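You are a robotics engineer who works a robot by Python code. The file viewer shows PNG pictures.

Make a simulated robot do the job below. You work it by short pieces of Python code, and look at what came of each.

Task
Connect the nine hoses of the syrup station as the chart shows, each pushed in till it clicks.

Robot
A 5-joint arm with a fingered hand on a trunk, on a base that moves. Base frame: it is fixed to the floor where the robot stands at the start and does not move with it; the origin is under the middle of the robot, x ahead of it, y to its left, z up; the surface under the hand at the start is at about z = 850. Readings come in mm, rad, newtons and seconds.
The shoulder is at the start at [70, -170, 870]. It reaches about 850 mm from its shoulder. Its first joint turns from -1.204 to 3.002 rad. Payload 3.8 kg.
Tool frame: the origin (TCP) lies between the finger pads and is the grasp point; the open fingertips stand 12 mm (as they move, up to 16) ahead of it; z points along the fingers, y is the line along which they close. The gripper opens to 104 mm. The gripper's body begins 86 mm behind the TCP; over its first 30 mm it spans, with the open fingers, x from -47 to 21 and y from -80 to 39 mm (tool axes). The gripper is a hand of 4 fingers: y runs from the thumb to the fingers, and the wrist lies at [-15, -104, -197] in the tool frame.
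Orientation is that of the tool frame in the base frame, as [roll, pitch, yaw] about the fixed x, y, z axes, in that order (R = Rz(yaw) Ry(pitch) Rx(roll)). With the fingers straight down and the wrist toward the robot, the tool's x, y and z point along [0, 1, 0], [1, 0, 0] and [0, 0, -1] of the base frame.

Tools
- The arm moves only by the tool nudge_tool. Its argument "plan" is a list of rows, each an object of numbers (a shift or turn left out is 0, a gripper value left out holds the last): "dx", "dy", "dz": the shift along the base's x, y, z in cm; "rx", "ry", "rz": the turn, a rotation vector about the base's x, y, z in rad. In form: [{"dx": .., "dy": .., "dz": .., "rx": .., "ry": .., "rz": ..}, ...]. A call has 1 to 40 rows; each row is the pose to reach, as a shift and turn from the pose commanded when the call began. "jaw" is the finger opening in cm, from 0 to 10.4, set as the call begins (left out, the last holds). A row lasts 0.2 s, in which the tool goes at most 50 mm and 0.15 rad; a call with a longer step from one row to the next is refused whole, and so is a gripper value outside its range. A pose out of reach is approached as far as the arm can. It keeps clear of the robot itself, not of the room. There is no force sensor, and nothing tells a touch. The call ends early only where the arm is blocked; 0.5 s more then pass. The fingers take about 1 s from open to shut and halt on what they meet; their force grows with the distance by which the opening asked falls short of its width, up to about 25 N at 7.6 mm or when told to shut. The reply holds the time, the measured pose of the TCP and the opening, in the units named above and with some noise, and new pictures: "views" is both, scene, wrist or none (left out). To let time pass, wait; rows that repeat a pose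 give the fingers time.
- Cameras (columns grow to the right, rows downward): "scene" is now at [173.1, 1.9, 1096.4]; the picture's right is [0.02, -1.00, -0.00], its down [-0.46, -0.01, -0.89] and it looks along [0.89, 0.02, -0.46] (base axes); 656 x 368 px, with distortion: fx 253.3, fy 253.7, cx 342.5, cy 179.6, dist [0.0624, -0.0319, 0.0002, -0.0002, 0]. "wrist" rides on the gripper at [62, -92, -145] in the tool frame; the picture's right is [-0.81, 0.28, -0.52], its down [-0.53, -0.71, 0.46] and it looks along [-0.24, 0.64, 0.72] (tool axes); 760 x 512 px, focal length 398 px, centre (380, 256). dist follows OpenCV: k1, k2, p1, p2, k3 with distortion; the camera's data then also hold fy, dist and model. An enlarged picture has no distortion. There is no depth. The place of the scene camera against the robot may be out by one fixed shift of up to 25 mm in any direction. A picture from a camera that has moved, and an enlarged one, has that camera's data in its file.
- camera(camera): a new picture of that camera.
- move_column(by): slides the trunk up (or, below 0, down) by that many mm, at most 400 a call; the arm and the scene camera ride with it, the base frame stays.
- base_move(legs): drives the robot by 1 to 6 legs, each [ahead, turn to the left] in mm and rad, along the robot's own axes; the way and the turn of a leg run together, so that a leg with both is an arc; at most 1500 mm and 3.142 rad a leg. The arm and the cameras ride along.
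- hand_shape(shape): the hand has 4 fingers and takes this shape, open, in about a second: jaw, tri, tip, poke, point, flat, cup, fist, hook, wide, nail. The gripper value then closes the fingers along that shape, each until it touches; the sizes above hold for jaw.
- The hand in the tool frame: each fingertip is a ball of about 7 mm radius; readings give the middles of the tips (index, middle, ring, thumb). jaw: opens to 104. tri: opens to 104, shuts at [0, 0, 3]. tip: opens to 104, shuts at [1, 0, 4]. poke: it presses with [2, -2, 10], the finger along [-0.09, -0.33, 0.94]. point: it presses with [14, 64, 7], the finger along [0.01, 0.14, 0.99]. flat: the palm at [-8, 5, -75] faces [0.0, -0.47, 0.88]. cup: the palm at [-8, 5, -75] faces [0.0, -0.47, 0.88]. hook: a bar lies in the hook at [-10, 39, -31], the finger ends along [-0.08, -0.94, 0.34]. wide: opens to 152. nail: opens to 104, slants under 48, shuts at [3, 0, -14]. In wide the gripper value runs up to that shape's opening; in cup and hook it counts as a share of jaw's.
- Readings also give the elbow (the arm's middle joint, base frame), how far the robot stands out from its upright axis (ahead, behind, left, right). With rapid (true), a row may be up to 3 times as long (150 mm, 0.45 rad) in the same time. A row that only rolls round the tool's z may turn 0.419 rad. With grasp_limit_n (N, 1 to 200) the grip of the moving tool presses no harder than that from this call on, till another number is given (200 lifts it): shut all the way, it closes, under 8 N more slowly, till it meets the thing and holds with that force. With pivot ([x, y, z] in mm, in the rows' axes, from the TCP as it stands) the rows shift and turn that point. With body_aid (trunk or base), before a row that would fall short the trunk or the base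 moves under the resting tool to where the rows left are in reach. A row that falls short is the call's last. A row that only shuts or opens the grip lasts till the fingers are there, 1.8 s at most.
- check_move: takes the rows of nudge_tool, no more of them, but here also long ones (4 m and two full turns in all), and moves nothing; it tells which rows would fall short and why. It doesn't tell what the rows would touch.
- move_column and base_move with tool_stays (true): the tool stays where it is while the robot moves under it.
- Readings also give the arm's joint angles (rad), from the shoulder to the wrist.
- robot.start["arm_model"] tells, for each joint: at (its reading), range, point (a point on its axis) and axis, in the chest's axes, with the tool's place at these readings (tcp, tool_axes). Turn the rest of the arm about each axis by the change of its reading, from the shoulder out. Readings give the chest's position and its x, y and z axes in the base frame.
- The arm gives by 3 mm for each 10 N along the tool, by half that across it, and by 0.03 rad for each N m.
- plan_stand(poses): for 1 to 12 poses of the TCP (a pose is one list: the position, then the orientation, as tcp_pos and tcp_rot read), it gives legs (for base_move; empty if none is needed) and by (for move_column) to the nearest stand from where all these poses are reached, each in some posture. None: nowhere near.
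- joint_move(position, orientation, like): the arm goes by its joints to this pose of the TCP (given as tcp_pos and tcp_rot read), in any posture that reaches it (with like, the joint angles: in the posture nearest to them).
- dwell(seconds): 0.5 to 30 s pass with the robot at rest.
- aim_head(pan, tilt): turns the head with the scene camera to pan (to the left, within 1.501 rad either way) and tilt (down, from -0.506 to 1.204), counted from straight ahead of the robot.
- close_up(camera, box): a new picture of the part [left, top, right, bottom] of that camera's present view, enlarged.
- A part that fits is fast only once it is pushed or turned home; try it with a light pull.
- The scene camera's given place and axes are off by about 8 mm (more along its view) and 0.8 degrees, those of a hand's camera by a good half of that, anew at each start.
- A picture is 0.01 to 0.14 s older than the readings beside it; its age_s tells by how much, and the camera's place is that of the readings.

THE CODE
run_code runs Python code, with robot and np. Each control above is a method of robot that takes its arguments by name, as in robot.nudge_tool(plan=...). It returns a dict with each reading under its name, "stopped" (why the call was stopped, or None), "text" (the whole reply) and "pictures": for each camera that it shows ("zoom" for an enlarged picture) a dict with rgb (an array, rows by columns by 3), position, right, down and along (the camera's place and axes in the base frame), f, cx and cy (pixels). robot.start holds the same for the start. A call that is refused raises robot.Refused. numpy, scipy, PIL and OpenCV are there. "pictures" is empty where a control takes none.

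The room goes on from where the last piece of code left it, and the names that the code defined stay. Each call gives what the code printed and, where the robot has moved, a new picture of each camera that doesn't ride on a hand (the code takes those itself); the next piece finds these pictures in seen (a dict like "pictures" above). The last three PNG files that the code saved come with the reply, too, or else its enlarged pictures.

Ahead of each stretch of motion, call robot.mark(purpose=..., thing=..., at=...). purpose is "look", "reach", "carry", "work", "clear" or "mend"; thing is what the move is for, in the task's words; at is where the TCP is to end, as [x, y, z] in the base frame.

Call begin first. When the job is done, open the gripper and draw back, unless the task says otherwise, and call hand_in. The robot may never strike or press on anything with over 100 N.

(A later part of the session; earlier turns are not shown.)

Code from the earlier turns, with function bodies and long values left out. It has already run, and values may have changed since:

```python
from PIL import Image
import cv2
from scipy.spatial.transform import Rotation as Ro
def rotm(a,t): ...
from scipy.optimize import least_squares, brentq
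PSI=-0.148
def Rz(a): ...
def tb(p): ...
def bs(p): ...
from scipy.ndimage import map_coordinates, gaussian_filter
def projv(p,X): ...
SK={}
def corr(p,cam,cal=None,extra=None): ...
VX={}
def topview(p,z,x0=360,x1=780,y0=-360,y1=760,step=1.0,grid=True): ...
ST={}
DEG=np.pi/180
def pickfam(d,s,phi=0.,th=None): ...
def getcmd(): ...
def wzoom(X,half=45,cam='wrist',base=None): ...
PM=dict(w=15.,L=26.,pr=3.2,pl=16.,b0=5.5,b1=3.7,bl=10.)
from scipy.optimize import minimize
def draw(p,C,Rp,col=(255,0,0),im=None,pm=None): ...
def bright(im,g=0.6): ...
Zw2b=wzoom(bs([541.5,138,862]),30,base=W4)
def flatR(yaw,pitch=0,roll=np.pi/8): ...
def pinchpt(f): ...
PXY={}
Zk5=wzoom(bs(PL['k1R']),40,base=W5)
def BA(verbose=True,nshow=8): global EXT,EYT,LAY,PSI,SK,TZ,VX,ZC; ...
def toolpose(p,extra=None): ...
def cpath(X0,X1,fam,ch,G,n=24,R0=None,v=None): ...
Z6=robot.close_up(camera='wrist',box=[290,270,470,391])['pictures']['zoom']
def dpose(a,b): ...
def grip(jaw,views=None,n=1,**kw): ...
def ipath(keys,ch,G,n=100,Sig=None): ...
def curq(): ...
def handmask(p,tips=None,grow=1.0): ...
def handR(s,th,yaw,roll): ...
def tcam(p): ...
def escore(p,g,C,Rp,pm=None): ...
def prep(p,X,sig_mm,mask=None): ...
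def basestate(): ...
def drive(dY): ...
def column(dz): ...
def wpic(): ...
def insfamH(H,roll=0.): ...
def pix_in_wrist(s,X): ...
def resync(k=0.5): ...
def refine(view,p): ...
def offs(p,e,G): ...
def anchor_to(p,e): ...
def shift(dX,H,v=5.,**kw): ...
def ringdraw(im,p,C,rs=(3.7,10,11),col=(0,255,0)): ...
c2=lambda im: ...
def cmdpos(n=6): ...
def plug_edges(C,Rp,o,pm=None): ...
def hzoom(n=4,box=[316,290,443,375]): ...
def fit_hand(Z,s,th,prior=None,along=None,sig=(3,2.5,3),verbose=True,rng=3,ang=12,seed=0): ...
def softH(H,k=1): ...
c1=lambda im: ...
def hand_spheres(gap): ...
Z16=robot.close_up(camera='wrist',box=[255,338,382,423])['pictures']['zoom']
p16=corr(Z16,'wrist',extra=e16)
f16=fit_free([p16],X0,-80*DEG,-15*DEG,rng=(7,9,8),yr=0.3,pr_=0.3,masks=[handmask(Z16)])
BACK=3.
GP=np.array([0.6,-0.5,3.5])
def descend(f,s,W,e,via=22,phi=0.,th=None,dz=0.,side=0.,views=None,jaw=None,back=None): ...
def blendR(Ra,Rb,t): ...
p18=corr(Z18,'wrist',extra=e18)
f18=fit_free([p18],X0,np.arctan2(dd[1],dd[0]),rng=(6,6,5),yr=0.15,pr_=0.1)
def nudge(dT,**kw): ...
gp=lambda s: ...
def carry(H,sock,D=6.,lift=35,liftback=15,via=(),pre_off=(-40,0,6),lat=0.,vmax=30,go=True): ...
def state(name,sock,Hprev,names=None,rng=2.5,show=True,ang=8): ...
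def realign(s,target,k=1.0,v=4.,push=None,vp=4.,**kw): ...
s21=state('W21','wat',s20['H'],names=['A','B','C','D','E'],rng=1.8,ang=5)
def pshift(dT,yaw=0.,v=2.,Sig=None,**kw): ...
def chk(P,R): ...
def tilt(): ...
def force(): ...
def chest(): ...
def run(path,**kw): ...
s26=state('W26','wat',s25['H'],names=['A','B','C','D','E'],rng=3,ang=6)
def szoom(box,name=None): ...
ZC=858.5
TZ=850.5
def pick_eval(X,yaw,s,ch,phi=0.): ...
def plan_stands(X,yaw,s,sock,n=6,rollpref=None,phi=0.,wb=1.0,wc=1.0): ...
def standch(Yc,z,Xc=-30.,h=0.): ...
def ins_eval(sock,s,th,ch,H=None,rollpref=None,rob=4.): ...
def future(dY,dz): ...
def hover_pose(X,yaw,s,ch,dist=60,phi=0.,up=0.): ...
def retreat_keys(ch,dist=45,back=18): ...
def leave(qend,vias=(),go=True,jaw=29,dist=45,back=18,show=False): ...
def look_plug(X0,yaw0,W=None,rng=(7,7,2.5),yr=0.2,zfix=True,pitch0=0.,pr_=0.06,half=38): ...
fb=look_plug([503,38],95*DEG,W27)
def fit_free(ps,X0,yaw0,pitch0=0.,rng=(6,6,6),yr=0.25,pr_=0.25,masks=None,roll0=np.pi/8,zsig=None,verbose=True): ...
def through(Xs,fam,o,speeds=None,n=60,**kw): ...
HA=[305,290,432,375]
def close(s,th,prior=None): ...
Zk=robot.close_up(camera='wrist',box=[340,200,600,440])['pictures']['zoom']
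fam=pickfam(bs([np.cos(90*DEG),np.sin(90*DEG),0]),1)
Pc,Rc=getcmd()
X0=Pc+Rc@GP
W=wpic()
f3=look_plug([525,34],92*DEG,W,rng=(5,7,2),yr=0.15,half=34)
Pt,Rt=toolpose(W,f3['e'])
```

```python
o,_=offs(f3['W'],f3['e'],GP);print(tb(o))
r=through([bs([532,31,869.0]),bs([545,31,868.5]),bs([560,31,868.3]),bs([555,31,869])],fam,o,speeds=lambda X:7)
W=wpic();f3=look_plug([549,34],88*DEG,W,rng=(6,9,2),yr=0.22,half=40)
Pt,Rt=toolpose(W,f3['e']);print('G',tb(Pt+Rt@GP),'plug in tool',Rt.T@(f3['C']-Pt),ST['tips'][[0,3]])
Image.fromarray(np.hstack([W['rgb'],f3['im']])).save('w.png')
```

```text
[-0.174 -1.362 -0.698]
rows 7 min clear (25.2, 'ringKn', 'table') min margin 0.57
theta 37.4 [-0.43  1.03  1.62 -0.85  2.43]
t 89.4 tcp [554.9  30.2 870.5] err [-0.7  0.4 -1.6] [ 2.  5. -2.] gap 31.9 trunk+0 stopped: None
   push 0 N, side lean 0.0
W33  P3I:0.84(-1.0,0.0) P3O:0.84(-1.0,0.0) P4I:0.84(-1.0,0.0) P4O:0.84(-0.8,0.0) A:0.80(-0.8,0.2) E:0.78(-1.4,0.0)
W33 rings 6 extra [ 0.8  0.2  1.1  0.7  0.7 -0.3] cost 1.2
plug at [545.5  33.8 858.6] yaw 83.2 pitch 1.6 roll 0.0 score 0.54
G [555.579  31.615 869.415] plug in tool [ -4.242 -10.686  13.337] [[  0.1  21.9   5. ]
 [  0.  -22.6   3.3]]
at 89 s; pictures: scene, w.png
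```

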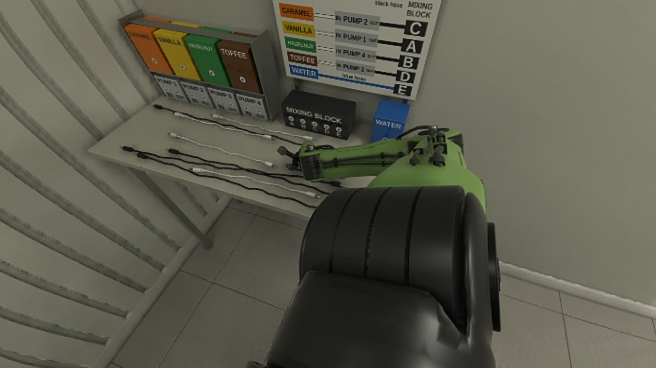

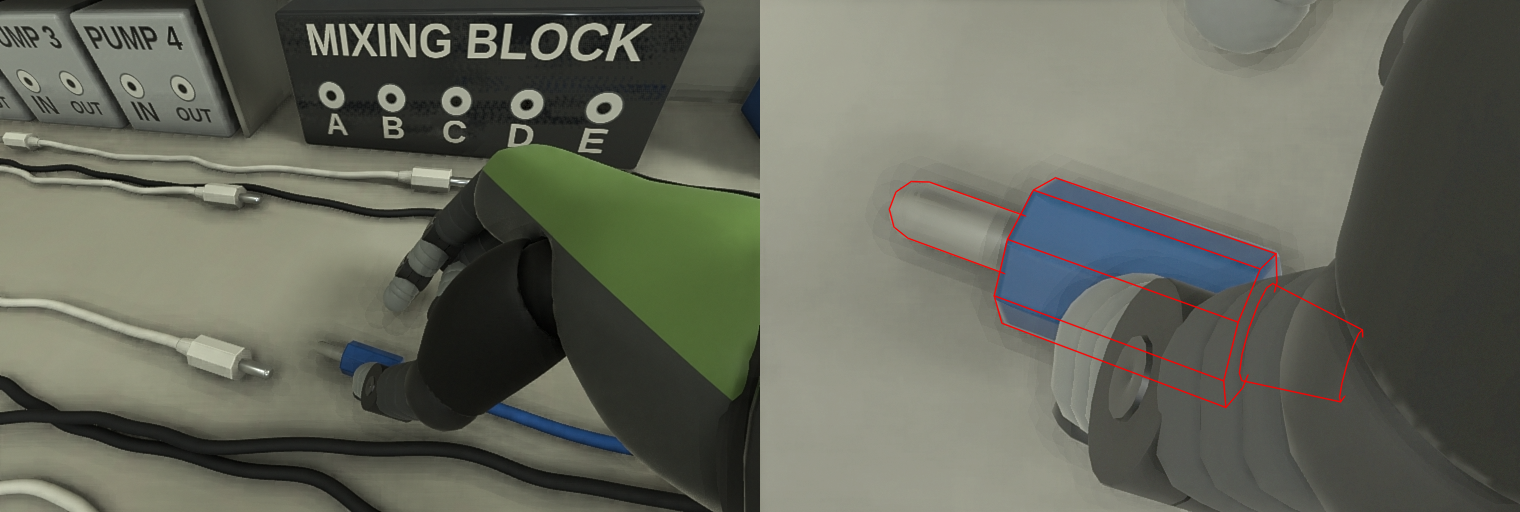

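```python
o,_=offs(f3['W'],f3['e'],GP);print(tb(o))
d=flatR(85*DEG)[:,0];fam=pickfam(d,1);Xp=bs([546.5,33.8,ZC+0.5])-d*BACK
r=through([Xp+bs([0.5,0,8]),Xp],fam,o,speeds=lambda X:7)
Pc,Rc=getcmd();TH=np.arcsin(Rc[:,2]@d)
W=wpic();f3=look_plug([545,34],85*DEG,W,rng=(6,7,2),yr=0.15,half=30)
Pt,Rt=toolpose(W,f3['e']);print('G',tb(Pt+Rt@GP),'rel',handR(1,TH,0,0).T@(Rt.T@(f3['C']-Pt)-GP),ST['tips'][[0,3]])
Image.fromarray(np.hstack([W['rgb'],f3['im']])).save('w.png')
```

```text
[ 0.405 -0.747 -0.283]
rows 4 min clear (17.2, 'ringKn', 'table') min margin 0.58
theta 35.1 [-0.35  0.94  1.63 -1.    2.35]
t 90.7 tcp [543.9  27.9 861.5] err [-2.2 -1.1 -0.3] [ 4.  3. -0.] gap 31.8 trunk+0 stopped: None
   push 3 N, side lean -0.3
W34  P3O:0.84(-1.0,-0.2) P4I:0.84(-1.0,-0.2) P4O:0.81(-1.0,0.0) A:0.80(-1.0,0.0) B:0.79(-1.0,0.0) C:0.79(-1.0,0.0) D:0.79(-1.2,0.0) E:0.79(-1.2,0.0)
W34 rings 8 extra [ 0.7 -0.7  0.6  0.3  0.8 -0.3] cost 0.7
plug at [545.3  33.6 858.8] yaw 83.0 pitch 0.8 roll 43.6 score 1.00
G [544.395  30.54  860.176] rel [ 3.118 -0.622 -1.368] [[  0.1  21.9   5. ]
 [  1.1 -22.4   2.6]]
at 91 s; pictures: scene, w.png
```

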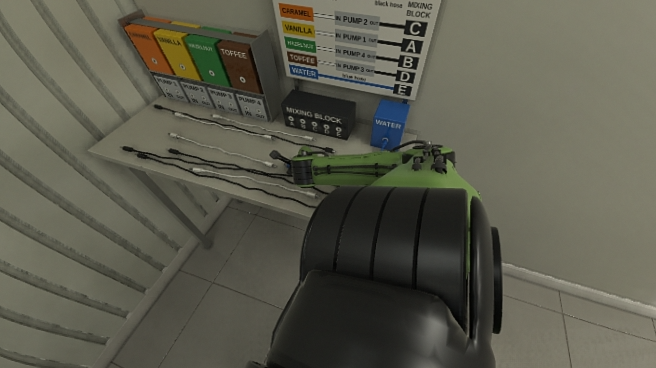

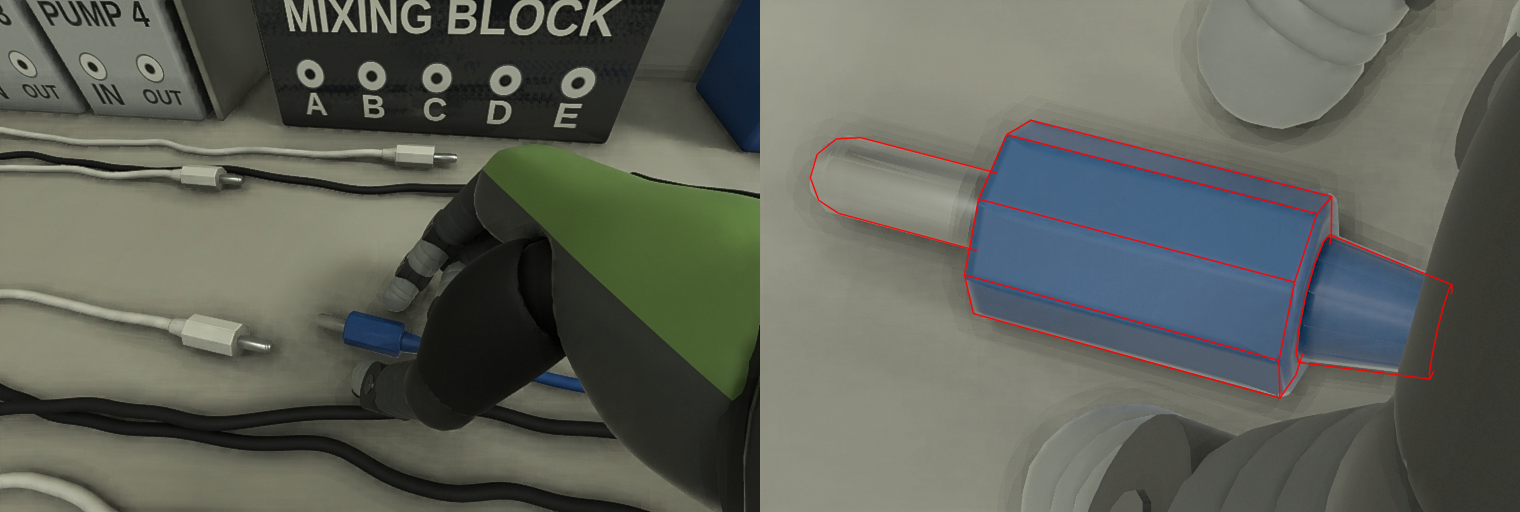

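```python
def fake(p,R0):
    M=Rz(PSI)@R0.T;q=dict(p);q.update(position=M@(p['position']-GP),right=M@p['right'],down=M@p['down'],along=M@p['along']);return q
fit_hand_B=fit_hand
def fit_hand_A(Z,s,th,prior=None,rng=3,ang=8,verbose=True,**kw):
    p=tcam(Z);R0=handR(s,th,0,0);pr=np.array([BACK,1.5,0,0,0,0.]) if prior is None else prior
    f=fit_free([fake(p,R0)],pr[:3],pr[4]/15,-pr[3]/15,rng=(rng,rng+1,2),yr=ang*DEG,masks=[handmask(Z,Z.get('tips'),grow=1.3)],zsig=3.,verbose=False,psig=2.)
    C=GP+R0@f['X'];Rp=R0@Rz(-PSI)@f['R']@rotm(np.array([1.,0,0]),0)
    x=np.concatenate([f['X'],[-f['pitch']*15,f['yaw']*15,(f['roll']-np.pi/8)*8]])
    H=dict(x=x,C=C,R=Rp,e=Rp[:,0],F=C+Rp[:,0]*PM['L']/2,sc=f['sc'],s=s,th=th);H['tip']=H['F']+H['e']*PM['pl'];H['im']=draw(p,C,Rp,im=bright(Z['rgb']))
    if verbose:print('in hand: along,side,up',x[:3].round(2),'pitch,yaw,roll deg',(np.array([x[3]/15,x[4]/15,x[5]/8])/DEG).round(1),'score %.2f'%f['sc'],'tip',H['tip'].round(1))
    return H
def fit_hand(Z,s,th,**kw):return (fit_hand_A if s>0 else fit_hand_B)(Z,s,th,**kw)
def fit_free(ps,X0,yaw0,pitch0=0.,rng=(6,6,6),yr=0.25,pr_=0.25,masks=None,roll0=np.pi/8,zsig=None,verbose=True,psig=0.4):
    masks=masks or [None]*len(ps);R0=Rz(yaw0);X0=np.array(X0,float)
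    f=lambda y:(bs(X0+R0@y[:3]),flatR(yaw0+y[3]/15,pitch0+y[4]/15,roll0+y[5]/8))
    def cost(y,gs):return -sum(escore(p,g,*f(y)) for p,g in zip(ps,gs))/len(ps)+(0.01*(y[2]/zsig)**2+0.01*(y[4]/psig)**2 if zsig else 0)
    G=lambda sg:[prep(p,bs(X0),sg,m) for p,m in zip(ps,masks)]
    gs=G(0.45)
    yaws=np.arange(-np.floor(yr/0.07),np.floor(yr/0.07)+0.1)*0.07*15
    c1=sorted([(cost(np.array([0,j,0,k,0,ro]),gs),j,k,ro) for j in np.arange(-rng[1],rng[1]+.1,0.6) for k in yaws for ro in (-2.1,0,2.1)])
    pick=[]
    for c_,j,k,ro in c1:
        if all(abs(j-a)>1.3 or abs(k-b)>1.5 or ro!=r_ for a,b,r_ in pick):pick.append((j,k,ro))
        if len(pick)>=10:break
    c2=sorted([min([(cost(y,gs),n,y) for n,y in enumerate(np.array([i,j+i*k/15,0,k,0,ro]) for i in np.arange(-rng[0],rng[0]+.1,0.7))]) for j,k,ro in pick],key=lambda t:t[0])
    def nm(x,gs,st,n=500):
        r=minimize(cost,x,args=(gs,),method='Nelder-Mead',options=dict(initial_simplex=np.vstack([x,x+np.eye(6)*st]),xatol=0.02,fatol=2e-4,maxfev=n));return r.fun,r.x
    g2=G(0.3);g3=G(0.12)
    rs=sorted([nm(c[2],g2,0.5,300) for c in c2[:8]],key=lambda t:t[0])
    sc,y=min([nm(r[1],g3,0.3) for r in rs[:4]],key=lambda t:t[0])
    vd=R0.T@tb(bs(X0)-ps[0]['position']);vd/=np.linalg.norm(vd)
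    sc,y=min([nm(y+np.concatenate([vd*k,[0,pp,0]]),g3,0.25,350) for k,pp in ((0,0),(1.5,0),(-1.5,0),(0,0.6),(0,-0.6))],key=lambda t:t[0])
    C,R=f(y);o=dict(C=C,R=R,X=tb(C),yaw=yaw0+y[3]/15,pitch=pitch0+y[4]/15,roll=roll0+y[5]/8,sc=-sc)
    if verbose:print('plug at',o['X'].round(1),'yaw %.1f pitch %.1f roll %.1f score %.2f'%(o['yaw']/DEG,o['pitch']/DEG,o['roll']/DEG,-sc))
    return o
Zp=hzoom(2,HA);Hp=fit_hand(Zp,1,TH,prior=np.array([3,-0.6,-1.4,0,0,0.]))
robot.mark(purpose='reach',thing='blue hose, other plug',at=[float(v) for v in ST['P']])
Hg=close(1,TH,np.array([3,1.5,-1.,0,0,0.]))
Image.fromarray(np.hstack([Hp['im'],Hg['im']])).save('w.png')
```

```text
in hand: along,side,up [ 3.13 -0.49 -1.13] pitch,yaw,roll deg [-3.2 -0.5 20.9] score 1.13 tip [27.5  0.3 21.8]
t 91.4 gap 15.4 tips [[-0.2, 15.2, 4.6], [1.4, -17.0, 2.7]] tcp-cmd (array([-2.5, -1.4, -0.1]), array([-1., -3.,  2.])) None
fingers halted early; easing up
t 92.6 tcp [545.8  28.1 861.2] err [-0.3 -1.  -2.1] [-2. -1.  0.] gap 9.6 trunk+0 stopped: None
   push 0 N, side lean 0.0
in hand: along,side,up [ 2.6   1.63 -1.38] pitch,yaw,roll deg [-1.7  2.  17.3] score 1.04 tip [26.5 -3.2 22.4]
at 93 s; pictures: scene, w.png
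```

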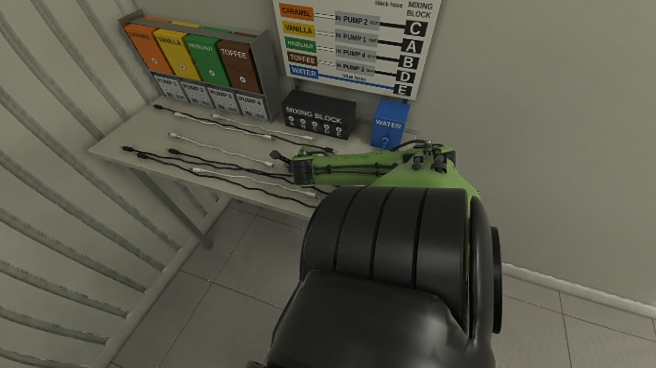

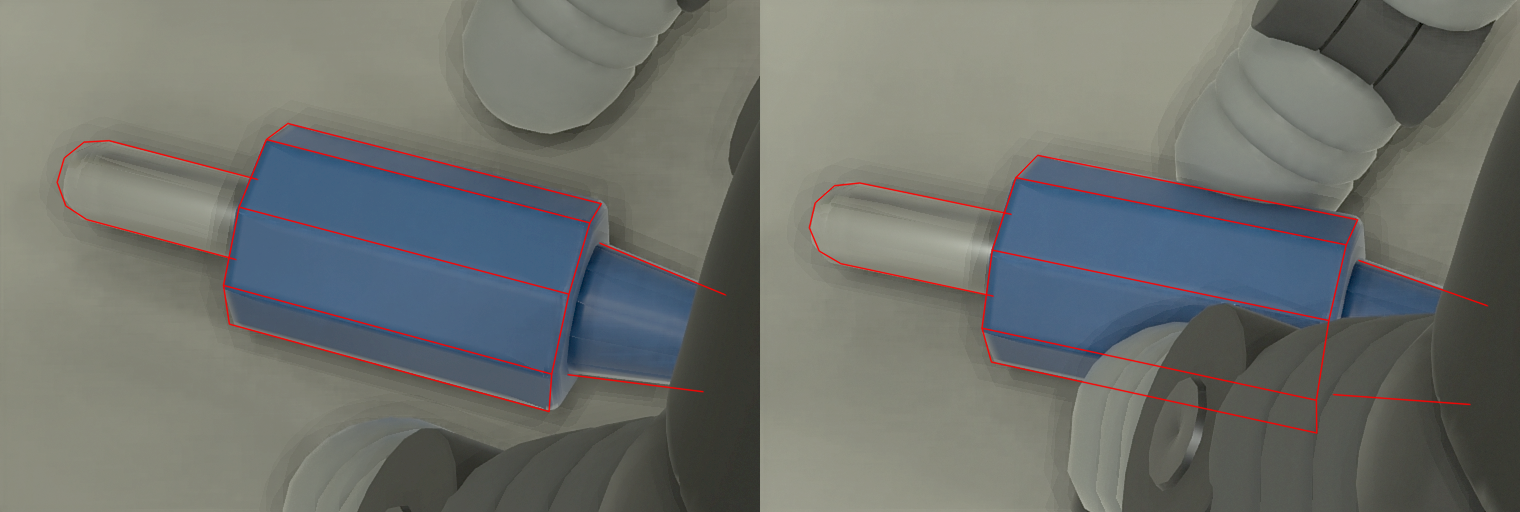

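```python
def calib(f,keys=('L','pl','pr','ch','b0','b1')):
    p=f['p'];m=handmask(f['Z'],np.array([[0,22,4]]*3+[[0,-22.5,3]]),grow=1.5) if 'Z' in f else None
    def mk(x):
        pm=dict(PM);pm.update(zip(keys,x[5:]));return bs(f['X']+x[:3]),flatR(f['yaw']+x[3]/15,0,f['roll']+x[4]/8),pm
    x=np.array([0,0,0,0,0]+[PM[k] for k in keys],float)
    for sg in (0.2,0.1,0.1):
        g=prep(p,f['C'],sg,m)
        s=minimize(lambda x:-escore(p,g,*mk(x)),x,method='Nelder-Mead',options=dict(initial_simplex=np.vstack([x,x+np.eye(len(x))*0.25]),maxfev=2500,xatol=0.01,fatol=1e-4,adaptive=True));x=s.x
    print((f['X']+x[:3]).round(1),dict(zip(keys,x[5:].round(2))),'%.2f'%-s.fun);return mk(x)
C_,R_,pm=calib(f3);calib(fb);calib(dict(f18,p=p18,X=np.array([663.6,-292,858.2])))
c1=lambda im:cv2.resize(im[100:420,30:620],None,fx=2.4,fy=2.4,interpolation=cv2.INTER_CUBIC)
Image.fromarray(draw(dict(f3['p'],f=f3['p']['f']*2.4,cx=(f3['p']['cx']-30+0.5)*2.4-0.5,cy=(f3['p']['cy']-100+0.5)*2.4-0.5),C_,R_,im=c1(bright(f3['Z']['rgb'])),pm=pm)).save('z1.png')
```

```text
[544.9  33.4 859.6] {'L': np.float64(25.8), 'pl': np.float64(16.77), 'pr': np.float64(3.2), 'ch': np.float64(0.63), 'b0': np.float64(4.81), 'b1': np.float64(0.0)} 1.10
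[505.4  34.  858.4] {'L': np.float64(28.78), 'pl': np.float64(16.95), 'pr': np.float64(3.18), 'ch': np.float64(3.76), 'b0': np.float64(0.0), 'b1': np.float64(-0.0)} 0.87
[ 663.5 -291.7  858.3] {'L': np.float64(26.16), 'pl': np.float64(17.12), 'pr': np.float64(3.26), 'ch': np.float64(0.29), 'b0': np.float64(4.79), 'b1': np.float64(3.57)} 1.31
at 93 s; pictures: z1.png
```

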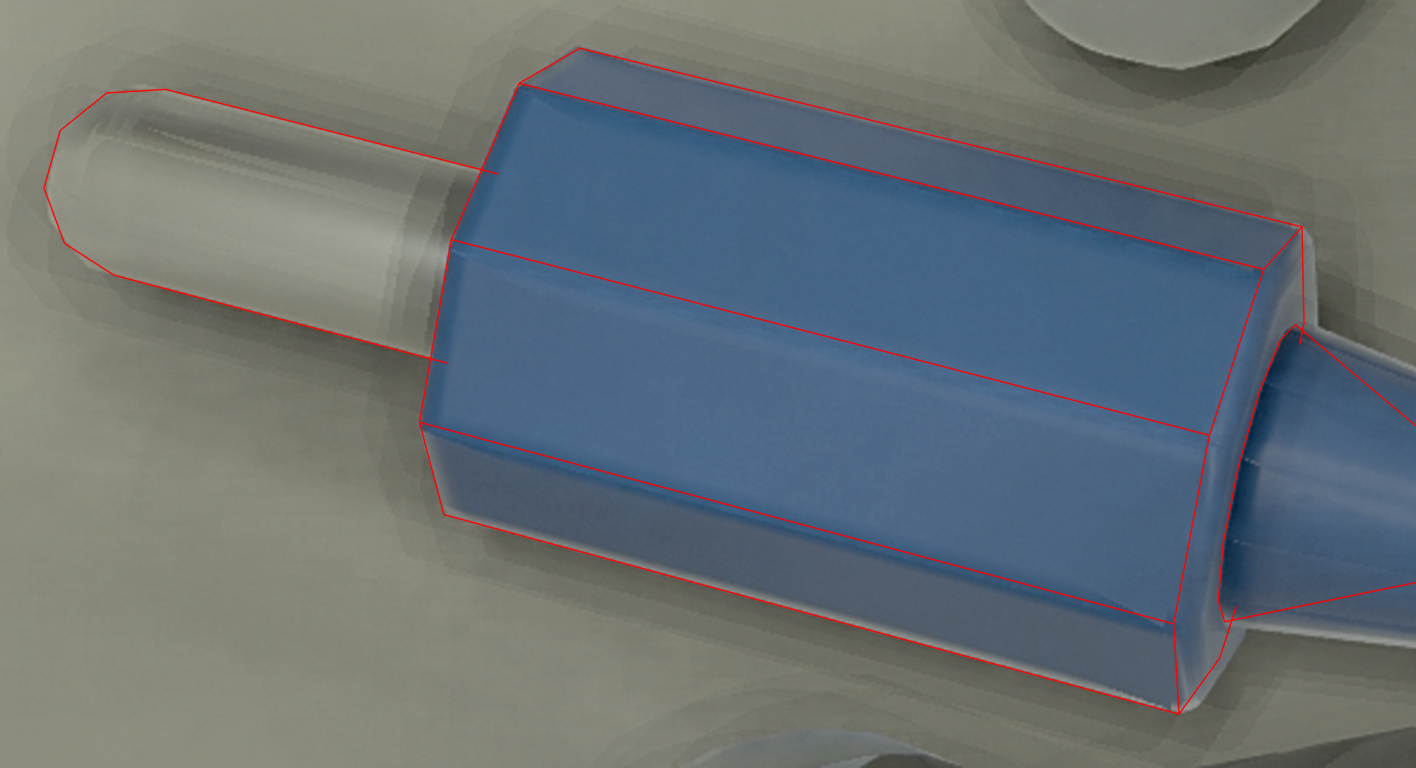

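```python
PM.update(pl=16.85,pr=3.2,b0=4.92,L=25.9)
Hp=fit_hand(Zp,1,TH,prior=np.array([3,-0.6,-1.4,0,0,0.]))
Zg=hzoom(2,HA);Hg=fit_hand(Zg,1,TH,prior=Hg['x'])
THING='blue hose plug to socket E'
path=carry(Hg,'E',D=6,lift=40,liftback=10,pre_off=(-40,3,12),go=False)
```

```text
in hand: along,side,up [ 3.13 -0.43 -1.01] pitch,yaw,roll deg [-3.2 -0.5 22.5] score 1.15 tip [27.9  0.2 21.9]
in hand: along,side,up [ 3.03  0.88 -2.65] pitch,yaw,roll deg [-1.6  2.2 16.8] score 1.04 tip [26.4 -2.5 23.9]
rows 17 min clear (29.3, 'idxDIP', 'table') min margin 0.07
roll 3 q [ 0.45  0.84  0.74 -1.72  2.81]
[548.  63. 866.] [550.  59. 889.] [554.  52. 900.] [560.  44. 902.] [568.  35. 903.] [579.  24. 904.] [591.  12. 905.] [604.  -0. 906.] [618. -13. 907.] [632. -25. 908.] [647. -37. 908.] [662. -48. 908.] [677. -57. 908.] [690. -63. 908.] [709. -65. 902.] [721. -66. 897.] [724. -66. 896.]
at 93 s; pictures: 366_zoom.png, 367_zoom.png
```

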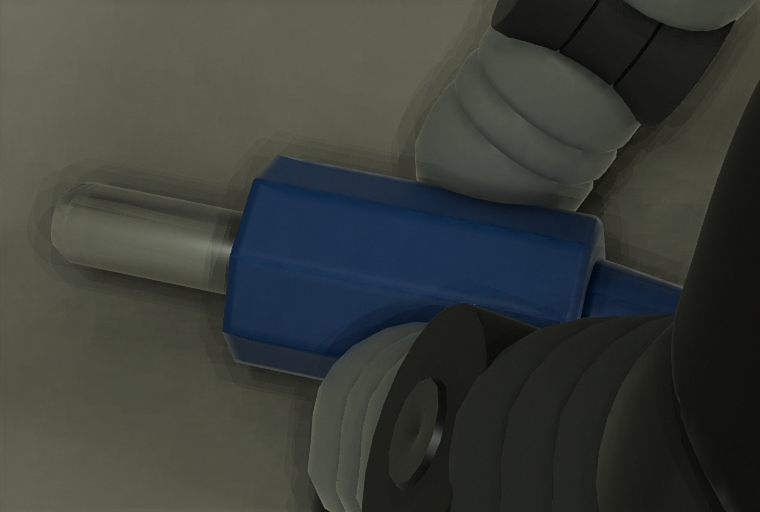

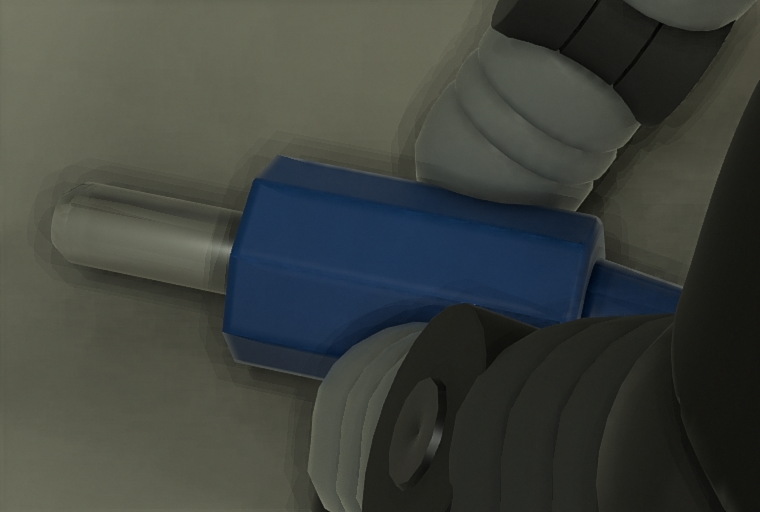

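```python
Hg=fit_hand(Zg,1,TH,prior=np.array([2.6,1.6,-1.4,0,0,0]))
r=carry(Hg,'E',D=6,lift=40,liftback=10,pre_off=(-40,3,12))
s35=state('W35','E',Hg)
Sx=dict(seen['scene']);Sx['hd']=ST['xyh'][2]
Zx=wzoom(SK['E'],100,'scene',Sx)
Image.fromarray(ringdraw(bright(Zx['rgb']),corr(Zx,'scene'),SK['E'],rs=(10,))).save('z1.png')
```

```text
in hand: along,side,up [ 2.69  1.44 -1.74] pitch,yaw,roll deg [-1.6  2.1 17.3] score 1.04 tip [26.6 -3.  22.9]
rows 17 min clear (29.3, 'idxDIP', 'table') min margin 0.07
roll 3 q [ 0.45  0.84  0.73 -1.72  2.8 ]
t 96.9 tcp [687.3 -67.8 899.2] err [-1.2  0.3 -1. ] [-2.  1.  1.] gap 9.9 trunk+0 stopped: None
   push -0 N, side lean -0.1
in hand: along,side,up [ 5.17 -1.42 -4.85] pitch,yaw,roll deg [-4.7 -2.4 15.8] score 1.07 tip [27.7  2.2 25.5]
W35  D:0.78(0.4,-0.2) E:0.80(0.6,0.2)
W35 rings 2 extra [ 0.3  1.1 -1.   0.1 -0.3  0.4] cost 0.4
tip rel socket [-4.3 -6.5 -2.7] axis [ 0.996 -0.078  0.05 ] tool-cmd [-0.5 -1.3 -0.9] tcp-cmd [-1.2  0.3 -1. ] gap 9.9 change 5.87 2.64
at 97 s; pictures: scene, w.png, z1.png
```

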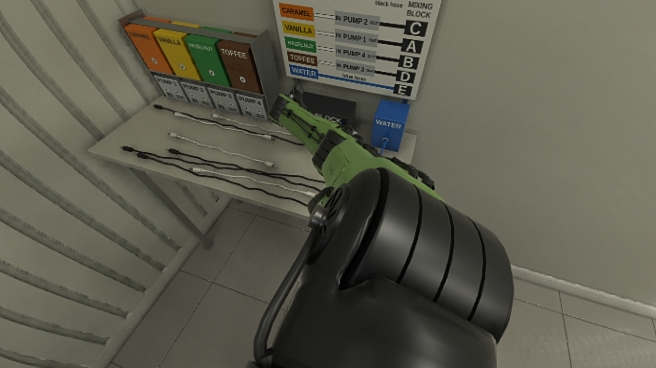

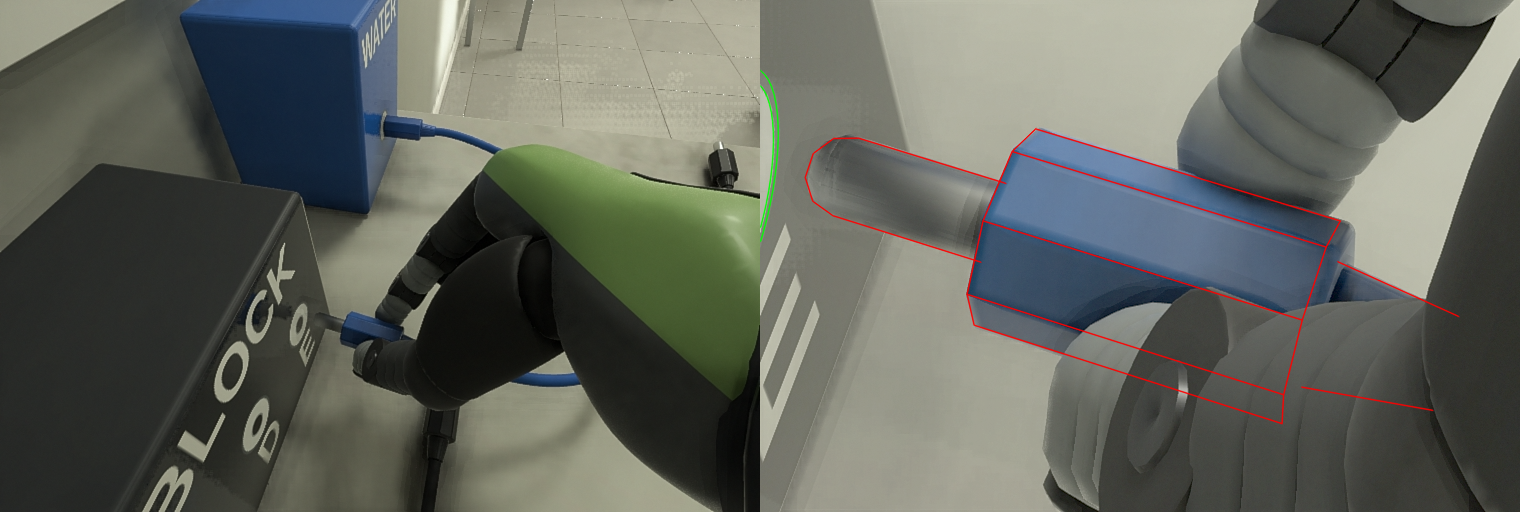

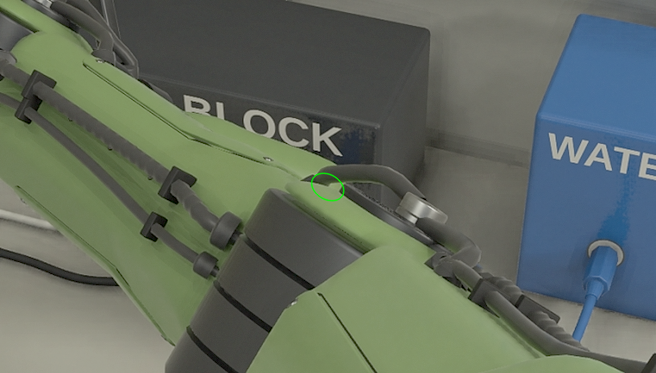

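```python
PM2=dict(R=8.,L1=25.,bv=1.0,R2=7.0,pr=3.2,pl=16.,pc=2.0,b0=4.85,b1=3.6,bl=10.)
def edges2(C,Rp,o,m=None):
    m=m or PM2;e,s,u=Rp.T;segs=[]
    an=np.pi/8+np.arange(8)*np.pi/4;U=np.outer(np.cos(an),s)+np.outer(np.sin(an),u);V=m['R']*U;V2=m['R2']*U
    F=C+e*13;B1=F-e*m['L1'];B=B1-e*m['bv']
    N=np.outer(np.cos(an+np.pi/8),s)+np.outer(np.sin(an+np.pi/8),u)
    vis=((o-C)@N.T-m['R']*np.cos(np.pi/8))>0
    def ang(X):w=o-X;cs=w@e/np.linalg.norm(w);return cs/np.sqrt(1-cs*cs)
    w=o-C;w=w-e*(w@e);w/=np.linalg.norm(w);t=np.cross(e,w);cf,cb=ang(F),ang(B)
    for i in range(8):
        j=(i+1)%8
        if vis[i] or vis[i-1]:
            k='sil' if vis[i]!=vis[i-1] else 'fac'
            for a in range(3):segs.append((B1+V[i]+e*(0.7+a*7.9),B1+V[i]+e*(0.7+(a+1)*7.9),k))
        if vis[i] or (cf>0.02 and min(abs(V[i]@t),abs(V[j]@t))>2.9):segs.append((F+V[i],F+V[j],'front'))
        nb=N[i]*m['bv']-e*(m['R']-m['R2'])*0.924;bvis=(o-B1-V[i])@nb>0
        far=min(abs(V2[i]@t),abs(V2[j]@t))>2.4
        if vis[i] and cb<-0.5:segs.append((B1+V[i],B1+V[j],'b1'))
        if not vis[i] and not bvis and False:pass
        if (cb>0 and bvis) or (cb<=0 and not bvis and far and N[i]@w<0):
            A_,B_=B+V2[i],B+V2[j]
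            if cb<=0:
                if abs(V2[i]@t)<5 and abs(V2[j]@t)<5:continue
                if abs(V2[i]@t)<5:A_=A_+(B_-A_)*(5-abs(V2[i]@t))/(abs(V2[j]@t)-abs(V2[i]@t))
                elif abs(V2[j]@t)<5:B_=B_+(A_-B_)*(5-abs(V2[j]@t))/(abs(V2[i]@t)-abs(V2[j]@t))
            if np.linalg.norm(A_-B_)>1:segs.append((A_,B_,'b2'))
        elif cb<=0 and bvis and not vis[i] and far and min(abs(V[i]@t),abs(V[j]@t))>4.5:segs.append((B1+V[i],B1+V[j],'b1s'))
    hid=max(0.5,-cf*7);T=F+e*m['pl'];T0=T-e*m['pc']
    for sg in (1,-1):
        if hid<m['pl']-m['pc']-3:
            M=(F+e*hid+T0)/2;segs+=[(F+e*hid+sg*t*m['pr'],M+sg*t*m['pr'],'pin'),(M+sg*t*m['pr'],T0+sg*t*m['pr'],'pin')]
        hb=max(0.5,cb*4)
        if hb<m['bl']-3:segs.append((B-e*hb+sg*t*(m['b0']+(m['b1']-m['b0'])*hb/m['bl']),B-e*m['bl']+sg*t*m['b1'],'boot'))
    if hid<m['pl']-1:
        ct=ang(T);cs=ct/np.sqrt(1+ct*ct);e2=e*np.sqrt(1-cs*cs)-w*cs
        P_=T0-np.sign(cs)*w*(m['pr']-m['pc'])+e2*m['pc'];segs.append((P_-t*1.2,P_+t*1.2,'tip'))
    if cb<-0.1:
        for c_,r_,aa,k in ((B,m['b0'],np.linspace(0.25,np.pi-0.25,6),'bb'),(B-e*m['bl'],m['b1'],np.linspace(-0.3,np.pi+0.3,7),'be')):
            A=[c_+r_*(np.cos(a)*t+np.sin(a)*w) for a in aa];segs+=[(A[i],A[i+1],k) for i in range(len(A)-1)]
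    return segs
def measure(p,L,mask,segs,rad,mmpx):
    A=projv(p,np.array([s[0] for s in segs]));B=projv(p,np.array([s[1] for s in segs]))
    ts=np.linspace(0.15,0.85,14);Rpx=rad/mmpx;ds=np.arange(-Rpx-4,Rpx+4.01,0.5);out=[]
    for a,b in zip(A,B):
        l=np.linalg.norm(b-a)
        if l<6:out.append(None);continue
        n=np.array([b[1]-a[1],a[0]-b[0]])/l
        uv=((a+(b-a)*ts[:,None])[:,None]+ds[None,:,None]*n).astype(np.float32)
        ok=cv2.remap(mask,uv[...,0],uv[...,1],cv2.INTER_NEAREST,borderValue=0).min(1)>0
        if ok.sum()<5:out.append(None);continue
        pr=cv2.remap(L,uv[...,0],uv[...,1],cv2.INTER_LINEAR)[ok].mean(0)
        g=np.sqrt((gaussian_filter(pr,(2.2,0),order=(1,0))**2).mean(1))*2
        pk=[i for i in range(8,len(ds)-8) if g[i]>=g[i-1] and g[i]>g[i+1]]
        if not pk:out.append(None);continue
        i=max(pk,key=lambda i:g[i]*np.exp(-0.5*(ds[i]/(0.7*Rpx))**2))
        d=ds[i]+0.5*0.5*(g[i-1]-g[i+1])/(g[i-1]-2*g[i]+g[i+1]-1e-9);tm=ts[ok].mean()
        out.append((a+(b-a)*tm+n*d,n,tm,min(g[i]/0.03,1)*np.sqrt(ok.mean())))
    return out
WK=dict(sil=1,fac=0.5,front=1,b1=0.5,b1s=1,b2=1,pin=0.8,tip=1,boot=0.7,bb=0.7,be=0.7)
def lsq(p,C,Rp,mask=None,prior=None,dims=(),rads=(0.9,0.6,0.35,0.25),m0=None):
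    L=np.log(p['rgb'].astype(np.float32)+10);mask=np.ones(L.shape[:2],np.float32) if mask is None else mask
    mmpx=((C-p['position'])@p['along'])/p['f'];m=dict(m0 or PM2)
    for rad in rads:
        segs=edges2(C,Rp,p['position'],m);ms=measure(p,L,mask,segs,rad,mmpx);idx=[i for i,x in enumerate(ms) if x]
        uv=np.array([ms[i][0] for i in idx]);n=np.array([ms[i][1] for i in idx]);w=np.array([ms[i][3]*WK[segs[i][2]] for i in idx])
        Xl=(np.array([segs[i][0]+(segs[i][1]-segs[i][0])*ms[i][2] for i in idx])-C)@Rp
        def pose(x):return C+Rp@x[:3],Rp@Ro.from_rotvec(x[3:6]/15).as_matrix()
        def res(x,raw=False):
            c,R=pose(x);r=((projv(p,c+Xl@R.T)-uv)*n).sum(1)*mmpx
            if raw:return r
            r=r*w/0.06;r=np.sign(r)*np.sqrt(4*np.log1p(r*r/4))
            return np.concatenate([r,x[:6]/8,prior(c,R) if prior else []])
        s=least_squares(res,np.zeros(6));rr=res(s.x,True);C,Rp=pose(s.x)
    cov=np.linalg.inv(s.jac.T@s.jac)
    return C,Rp,dict(r=rr,k=[segs[i][2] for i in idx],uv=uv,w=w,n=n,sd=np.sqrt(np.diag(cov)),cost=s.cost)
def draw2(p,C,Rp,info=None,im=None):
    im=bright(p['rgb']) if im is None else im
    for A,B,k in edges2(C,Rp,p['position']):
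        a_,b_=projv(p,np.array([A,B]));cv2.line(im,tuple(int(v*16) for v in a_),tuple(int(v*16) for v in b_),(255,0,0),1,cv2.LINE_AA,4)
    if info:
        for uv in info['uv']:cv2.circle(im,tuple(int(v*16) for v in uv),24,(255,255,0),-1,cv2.LINE_AA,4)
    return im
OPEN=np.array([[0,22,4]]*3+[[0,-22.5,3]])
tests=[(f3['p'],bs(f3['X']),flatR(f3['yaw'],0,f3['roll']),handmask(f3['Z'],OPEN,1.2)),(fb['p'],fb['C'],fb['R'],handmask(fb['Z'],OPEN,1.2)),(p18,bs([663.6,-292,858.2]),flatR(-54.8*DEG,0,26.4*DEG),None),
 (corr(Zw2b,'wrist',extra=VX['W4']),bs([*PXY['w2R'],858.9]),flatR(-90*DEG),None),(corr(Zk5,'wrist',extra=VX['W5']),bs([*PXY['k1R'],858.9]),flatR(-90*DEG),None)]
ims=[]
for p,C,Rp,mk in tests:
    C2,R2,inf=lsq(p,C,Rp,mk);ee=tb(R2[:,0]);print(tb(C2).round(1),'pitch %.1f'%(np.arcsin(ee[2])/DEG),'sd',inf['sd'].round(2),{k:round(float(np.mean(np.abs(inf['r'][np.array(inf['k'])==k]))),2) for k in set(inf['k'])})
    ims.append(draw2(p,C2,R2,inf))
Image.fromarray(np.vstack([np.hstack([ims[0],ims[2]]),np.hstack(ims[3:5])])).save('z1.png')
```

```text
[545.7  33.8 858.1] pitch 1.2 sd [0.1  0.36 0.13 0.13 0.05 0.11] {'front': 0.02, 'pin': 0.02, 'bb': 0.03, 'b2': 0.26, 'boot': 0.03, 'tip': 0.04, 'fac': 0.06, 'sil': 0.03}
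[505.   35.2 859.1] pitch 1.1 sd [0.12 0.24 0.37 0.14 0.1  0.07] {'front': 0.08, 'pin': 0.03, 'b2': 0.03, 'tip': 0.03, 'fac': 0.03, 'sil': 0.05}
[ 662.6 -292.   859.1] pitch 0.4 sd [0.11 0.09 0.26 0.1  0.09 0.04] {'front': 0.03, 'be': 0.02, 'pin': 0.03, 'bb': 0.12, 'b2': 0.24, 'boot': 0.03, 'tip': 0.09, 'fac': 0.12, 'sil': 0.03}
[549.3 145.5 857.8] pitch -1.4 sd [0.09 0.04 0.38 0.09 0.09 0.03] {'front': 0.03, 'be': 0.15, 'pin': 0.09, 'bb': 0.09, 'b2': 0.01, 'boot': 0.12, 'b1s': 0.13, 'tip': 0.0, 'fac': 0.02, 'sil': 0.03}
[657.4 -54.5 859. ] pitch 0.3 sd [0.33 0.3  0.32 0.09 0.05 0.05] {'front': 0.09, 'be': 0.1, 'pin': 0.03, 'bb': 0.13, 'b1': 0.09, 'b2': 0.09, 'boot': 0.08, 'b1s': 0.07, 'tip': 0.07, 'fac': 0.1, 'sil': 0.05}
at 97 s; pictures: z1.png
```

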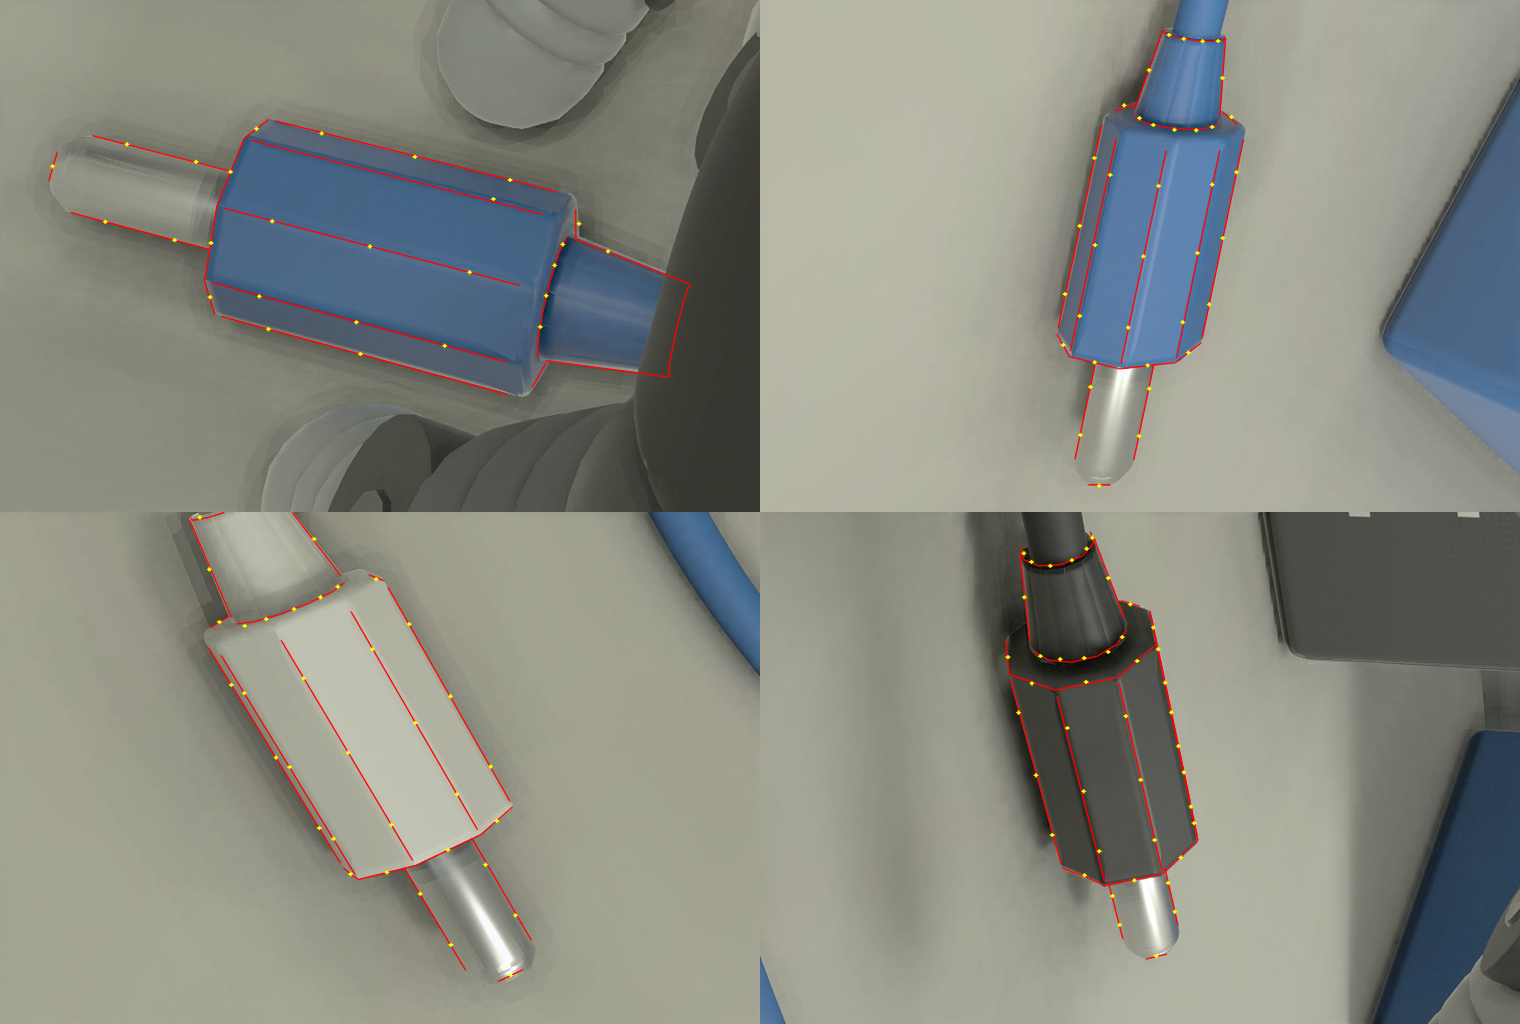

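```python
H6=fit_hand_B(dict(Z6,tips=OPEN),-1,48.6*DEG,prior=np.array([2.8,0.3,0.3,0,0,0]),rng=2,ang=4)
tests.append((tcam(Z6),H6['C'],H6['R'],handmask(Z6,OPEN,1.2)));tests.append((p16,f16['C'],f16['R'],handmask(Z16,OPEN,1.2)))
tests=[(p,*lsq(p,C,Rp,mk)[:2],mk) for p,C,Rp,mk in tests]
def total(m):return sum(lsq(p,C,Rp,mk,rads=(0.45,0.3),m0=m)[2]['cost'] for p,C,Rp,mk in tests)
best=total(PM2);print(best)
for it in range(2):
  for k,st in (('R2',0.2),('bv',0.2),('L1',0.15),('b0',0.08),('bl',0.15),('b1',0.08),('pr',0.04),('pc',0.3),('pl',0.1)):
    for sg in (1,-1):
        while True:
            m=dict(PM2);m[k]+=sg*st/(1+it)
            if k=='bv':m['L1']-=sg*st/(1+it)
            c_=total(m)
            if c_<best-0.3:best=c_;PM2.update(m)
            else:break
print(best,PM2)
for p,C,Rp,mk in tests:
    C2,R2,inf=lsq(p,C,Rp,mk);ee=tb(R2[:,0]);print(tb(C2).round(1),'pitch %.1f'%(np.arcsin(ee[2])/DEG),'%.1f'%inf['cost'])
```

```text
in hand: along,side,up [3.55 1.03 0.48] pitch,yaw,roll deg [-0.1 -0.  -0.9] score 1.36 tip [-21.8   0.5  28.2] px [392.4 369.1]
97.90630190390861
76.97770037335243 {'R': 8.0, 'L1': 24.799999999999997, 'bv': 1.2000000000000002, 'R2': 6.6, 'pr': 3.18, 'pl': 16.0, 'pc': 1.85, 'b0': 4.89, 'b1': 3.68, 'bl': 10.0}
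[545.8  33.8 857.9] pitch 1.3 4.4
[504.9  35.  859.5] pitch 0.8 11.5
[ 662.9 -291.9  858.8] pitch 0.7 13.9
[549.  145.6 858.3] pitch -1.7 5.3
[656.7 -53.8 859.3] pitch 0.2 19.7
[-2.7  0.1  6.6] pitch 48.0 4.1
[ 616.4 -359.3  849.3] pitch -9.5 11.9
at 97 s; pictures: none, as the robot has not moved
```

```python
def fullmask(Z,s):
    tips=Z.get('tips',ST['tips']);m=handmask(Z,tips,grow=1.3)
    if s>0:
        p=tcam(Z);X=np.array([1.,tips[0][1],4.]);uv=projv(p,X);r_=8.3*p['f']/((X-p['position'])@p['along'])
        if tips[0][1]<16:cv2.circle(m,(int(uv[0]),int(uv[1])),int(r_),0,-1)
    return m
def mkH(Z,s,th,C,Rp,info=None,sc=0):
    R0=handR(s,th,0,0);e=R0.T@Rp[:,0];M=R0.T@Rp
    pitch=-np.arcsin(e[2]);yaw=np.arctan2(e[1],e[0]);roll=np.arctan2(M[2,1],M[2,2])
    roll=(roll+0*np.pi/8)%(np.pi/4)-np.pi/8
    x=np.concatenate([R0.T@(C-GP),[pitch*15,yaw*15,roll*8]])
    H=dict(x=x,C=C,R=Rp,e=Rp[:,0],F=C+Rp[:,0]*13,tip=C+Rp[:,0]*29,sc=sc,s=s,th=th,info=info)
    H['im']=draw2(tcam(Z),C,Rp,info);return H
def fit_hand(Z,s,th,prior=None,rng=3,ang=8,verbose=True,held=True,**kw):
    H0=(fit_hand_A if s>0 else fit_hand_B)(Z,s,th,prior=prior,rng=rng,ang=ang,verbose=False)
    p=tcam(Z);m=fullmask(Z,s);R0=handR(s,th,0,0);up0=prior[2] if prior is not None else -0.5
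    def pri(c,R):
        if not held:return []
        e=R[:,0];Xp=c+e*((GP-c)@e)
        return np.array([(Xp[1]+2.1)/0.8,((Xp-GP)@R0[:,2]-up0)/1.5])
    vd=H0['C']-p['position'];vd/=np.linalg.norm(vd);k0=(-2.1-H0['C'][1])/vd[1] if held else 0
    res=[]
    for k in {0.,round(k0,1),round(k0/2,1),round(k0+1.5,1),round(k0-1.5,1)}:
        for dp in (0,2.5*DEG,-2.5*DEG):
            ax=np.cross(H0['e'],vd);C,Rp,inf=lsq(p,H0['C']+vd*k,rotm(ax,dp)@H0['R'],m,pri);res.append((inf['cost']-1.2*inf['w'].sum(),C,Rp,inf))
    res.sort(key=lambda t:t[0]);_,C,Rp,inf=res[0]
    H=mkH(Z,s,th,C,Rp,inf,H0['sc']);x=H['x']
    sp=np.std([r_[1]+r_[2][:,0]*29 for r_ in res[:6]],0)
    if verbose:print('in hand: along,side,up',x[:3].round(2),'pitch,yaw,roll',(np.array([x[3]/15,x[4]/15,x[5]/8])/DEG).round(1),'score %.2f cost %.1f n %d'%(H0['sc'],inf['cost'],len(inf['r'])),'tip',H['tip'].round(1),'spread %.1f'%np.linalg.norm(sp),'coarse',(H0['C']+H0['e']*29).round(1))
    return H
Hp=fit_hand(Zp,1,TH,prior=np.array([3,-0.6,-1.4,0,0,0.]),held=False)
Hg=fit_hand(Zg,1,TH,prior=np.array([2.6,1.6,-1.4,0,0,0]))
Z=hzoom(3,HA);H35=fit_hand(Z,1,TH,prior=Hg['x'])
print(tb(s35['P']+s35['R']@H35['tip']-SK['E']),tb(s35['R']@H35['e']))
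Image.fromarray(np.hstack([Hg['im'],H35['im']])).save('w.png')
for Z_,th_,x_ in ((s21['Z'],31.6*DEG,s21['H']['x']),(s26['Z'],31.6*DEG,s26['H']['x'])):Hn=fit_hand(Z_,-1,th_,prior=x_)
print(tb(s26['P']+s26['R']@Hn['tip']-SK['wat']),tb(s26['R']@Hn['e']))
```

```text
in hand: along,side,up [ 3.35 -1.12 -2.21] pitch,yaw,roll [-1.1 -1.5 20.4] score 1.15 cost 4.0 n 29 tip [26.1  1.4 23.5] spread 0.0 coarse [27.2  0.2 21.5]
in hand: along,side,up [ 2.51  1.42 -1.76] pitch,yaw,roll [ 2.1  0.  16.7] score 1.04 cost 5.2 n 19 tip [24.7 -1.9 23.9] spread 0.9 coarse [26.  -3.  22.5]
in hand: along,side,up [ 3.81  0.72 -1.16] pitch,yaw,roll [-2.5 -3.7 17. ] score 1.07 cost 7.2 n 17 tip [27.4  0.7 22.3] spread 0.2 coarse [27.2  1.7 24.4]
[-6.314 -5.001 -0.038] [ 0.995 -0.1    0.011]
in hand: along,side,up [ 2.37 -1.24 -1.32] pitch,yaw,roll [-1.   2.5 -7.3] score 0.75 cost 7.3 n 23 tip [-25.7  -0.5  20.6] spread 0.6 coarse [-26.8  -2.9  17.7]
in hand: along,side,up [ 0.65 -1.91 -1.07] pitch,yaw,roll [-2.8 -0.5 -3.9] score 0.66 cost 7.9 n 23 tip [-24.8  -2.7  18.7] spread 1.6 coarse [-24.5  -2.2  19.1]
[14.807 -1.015  0.861] [ 0.999 -0.027  0.03 ]
at 97 s; pictures: w.png
```

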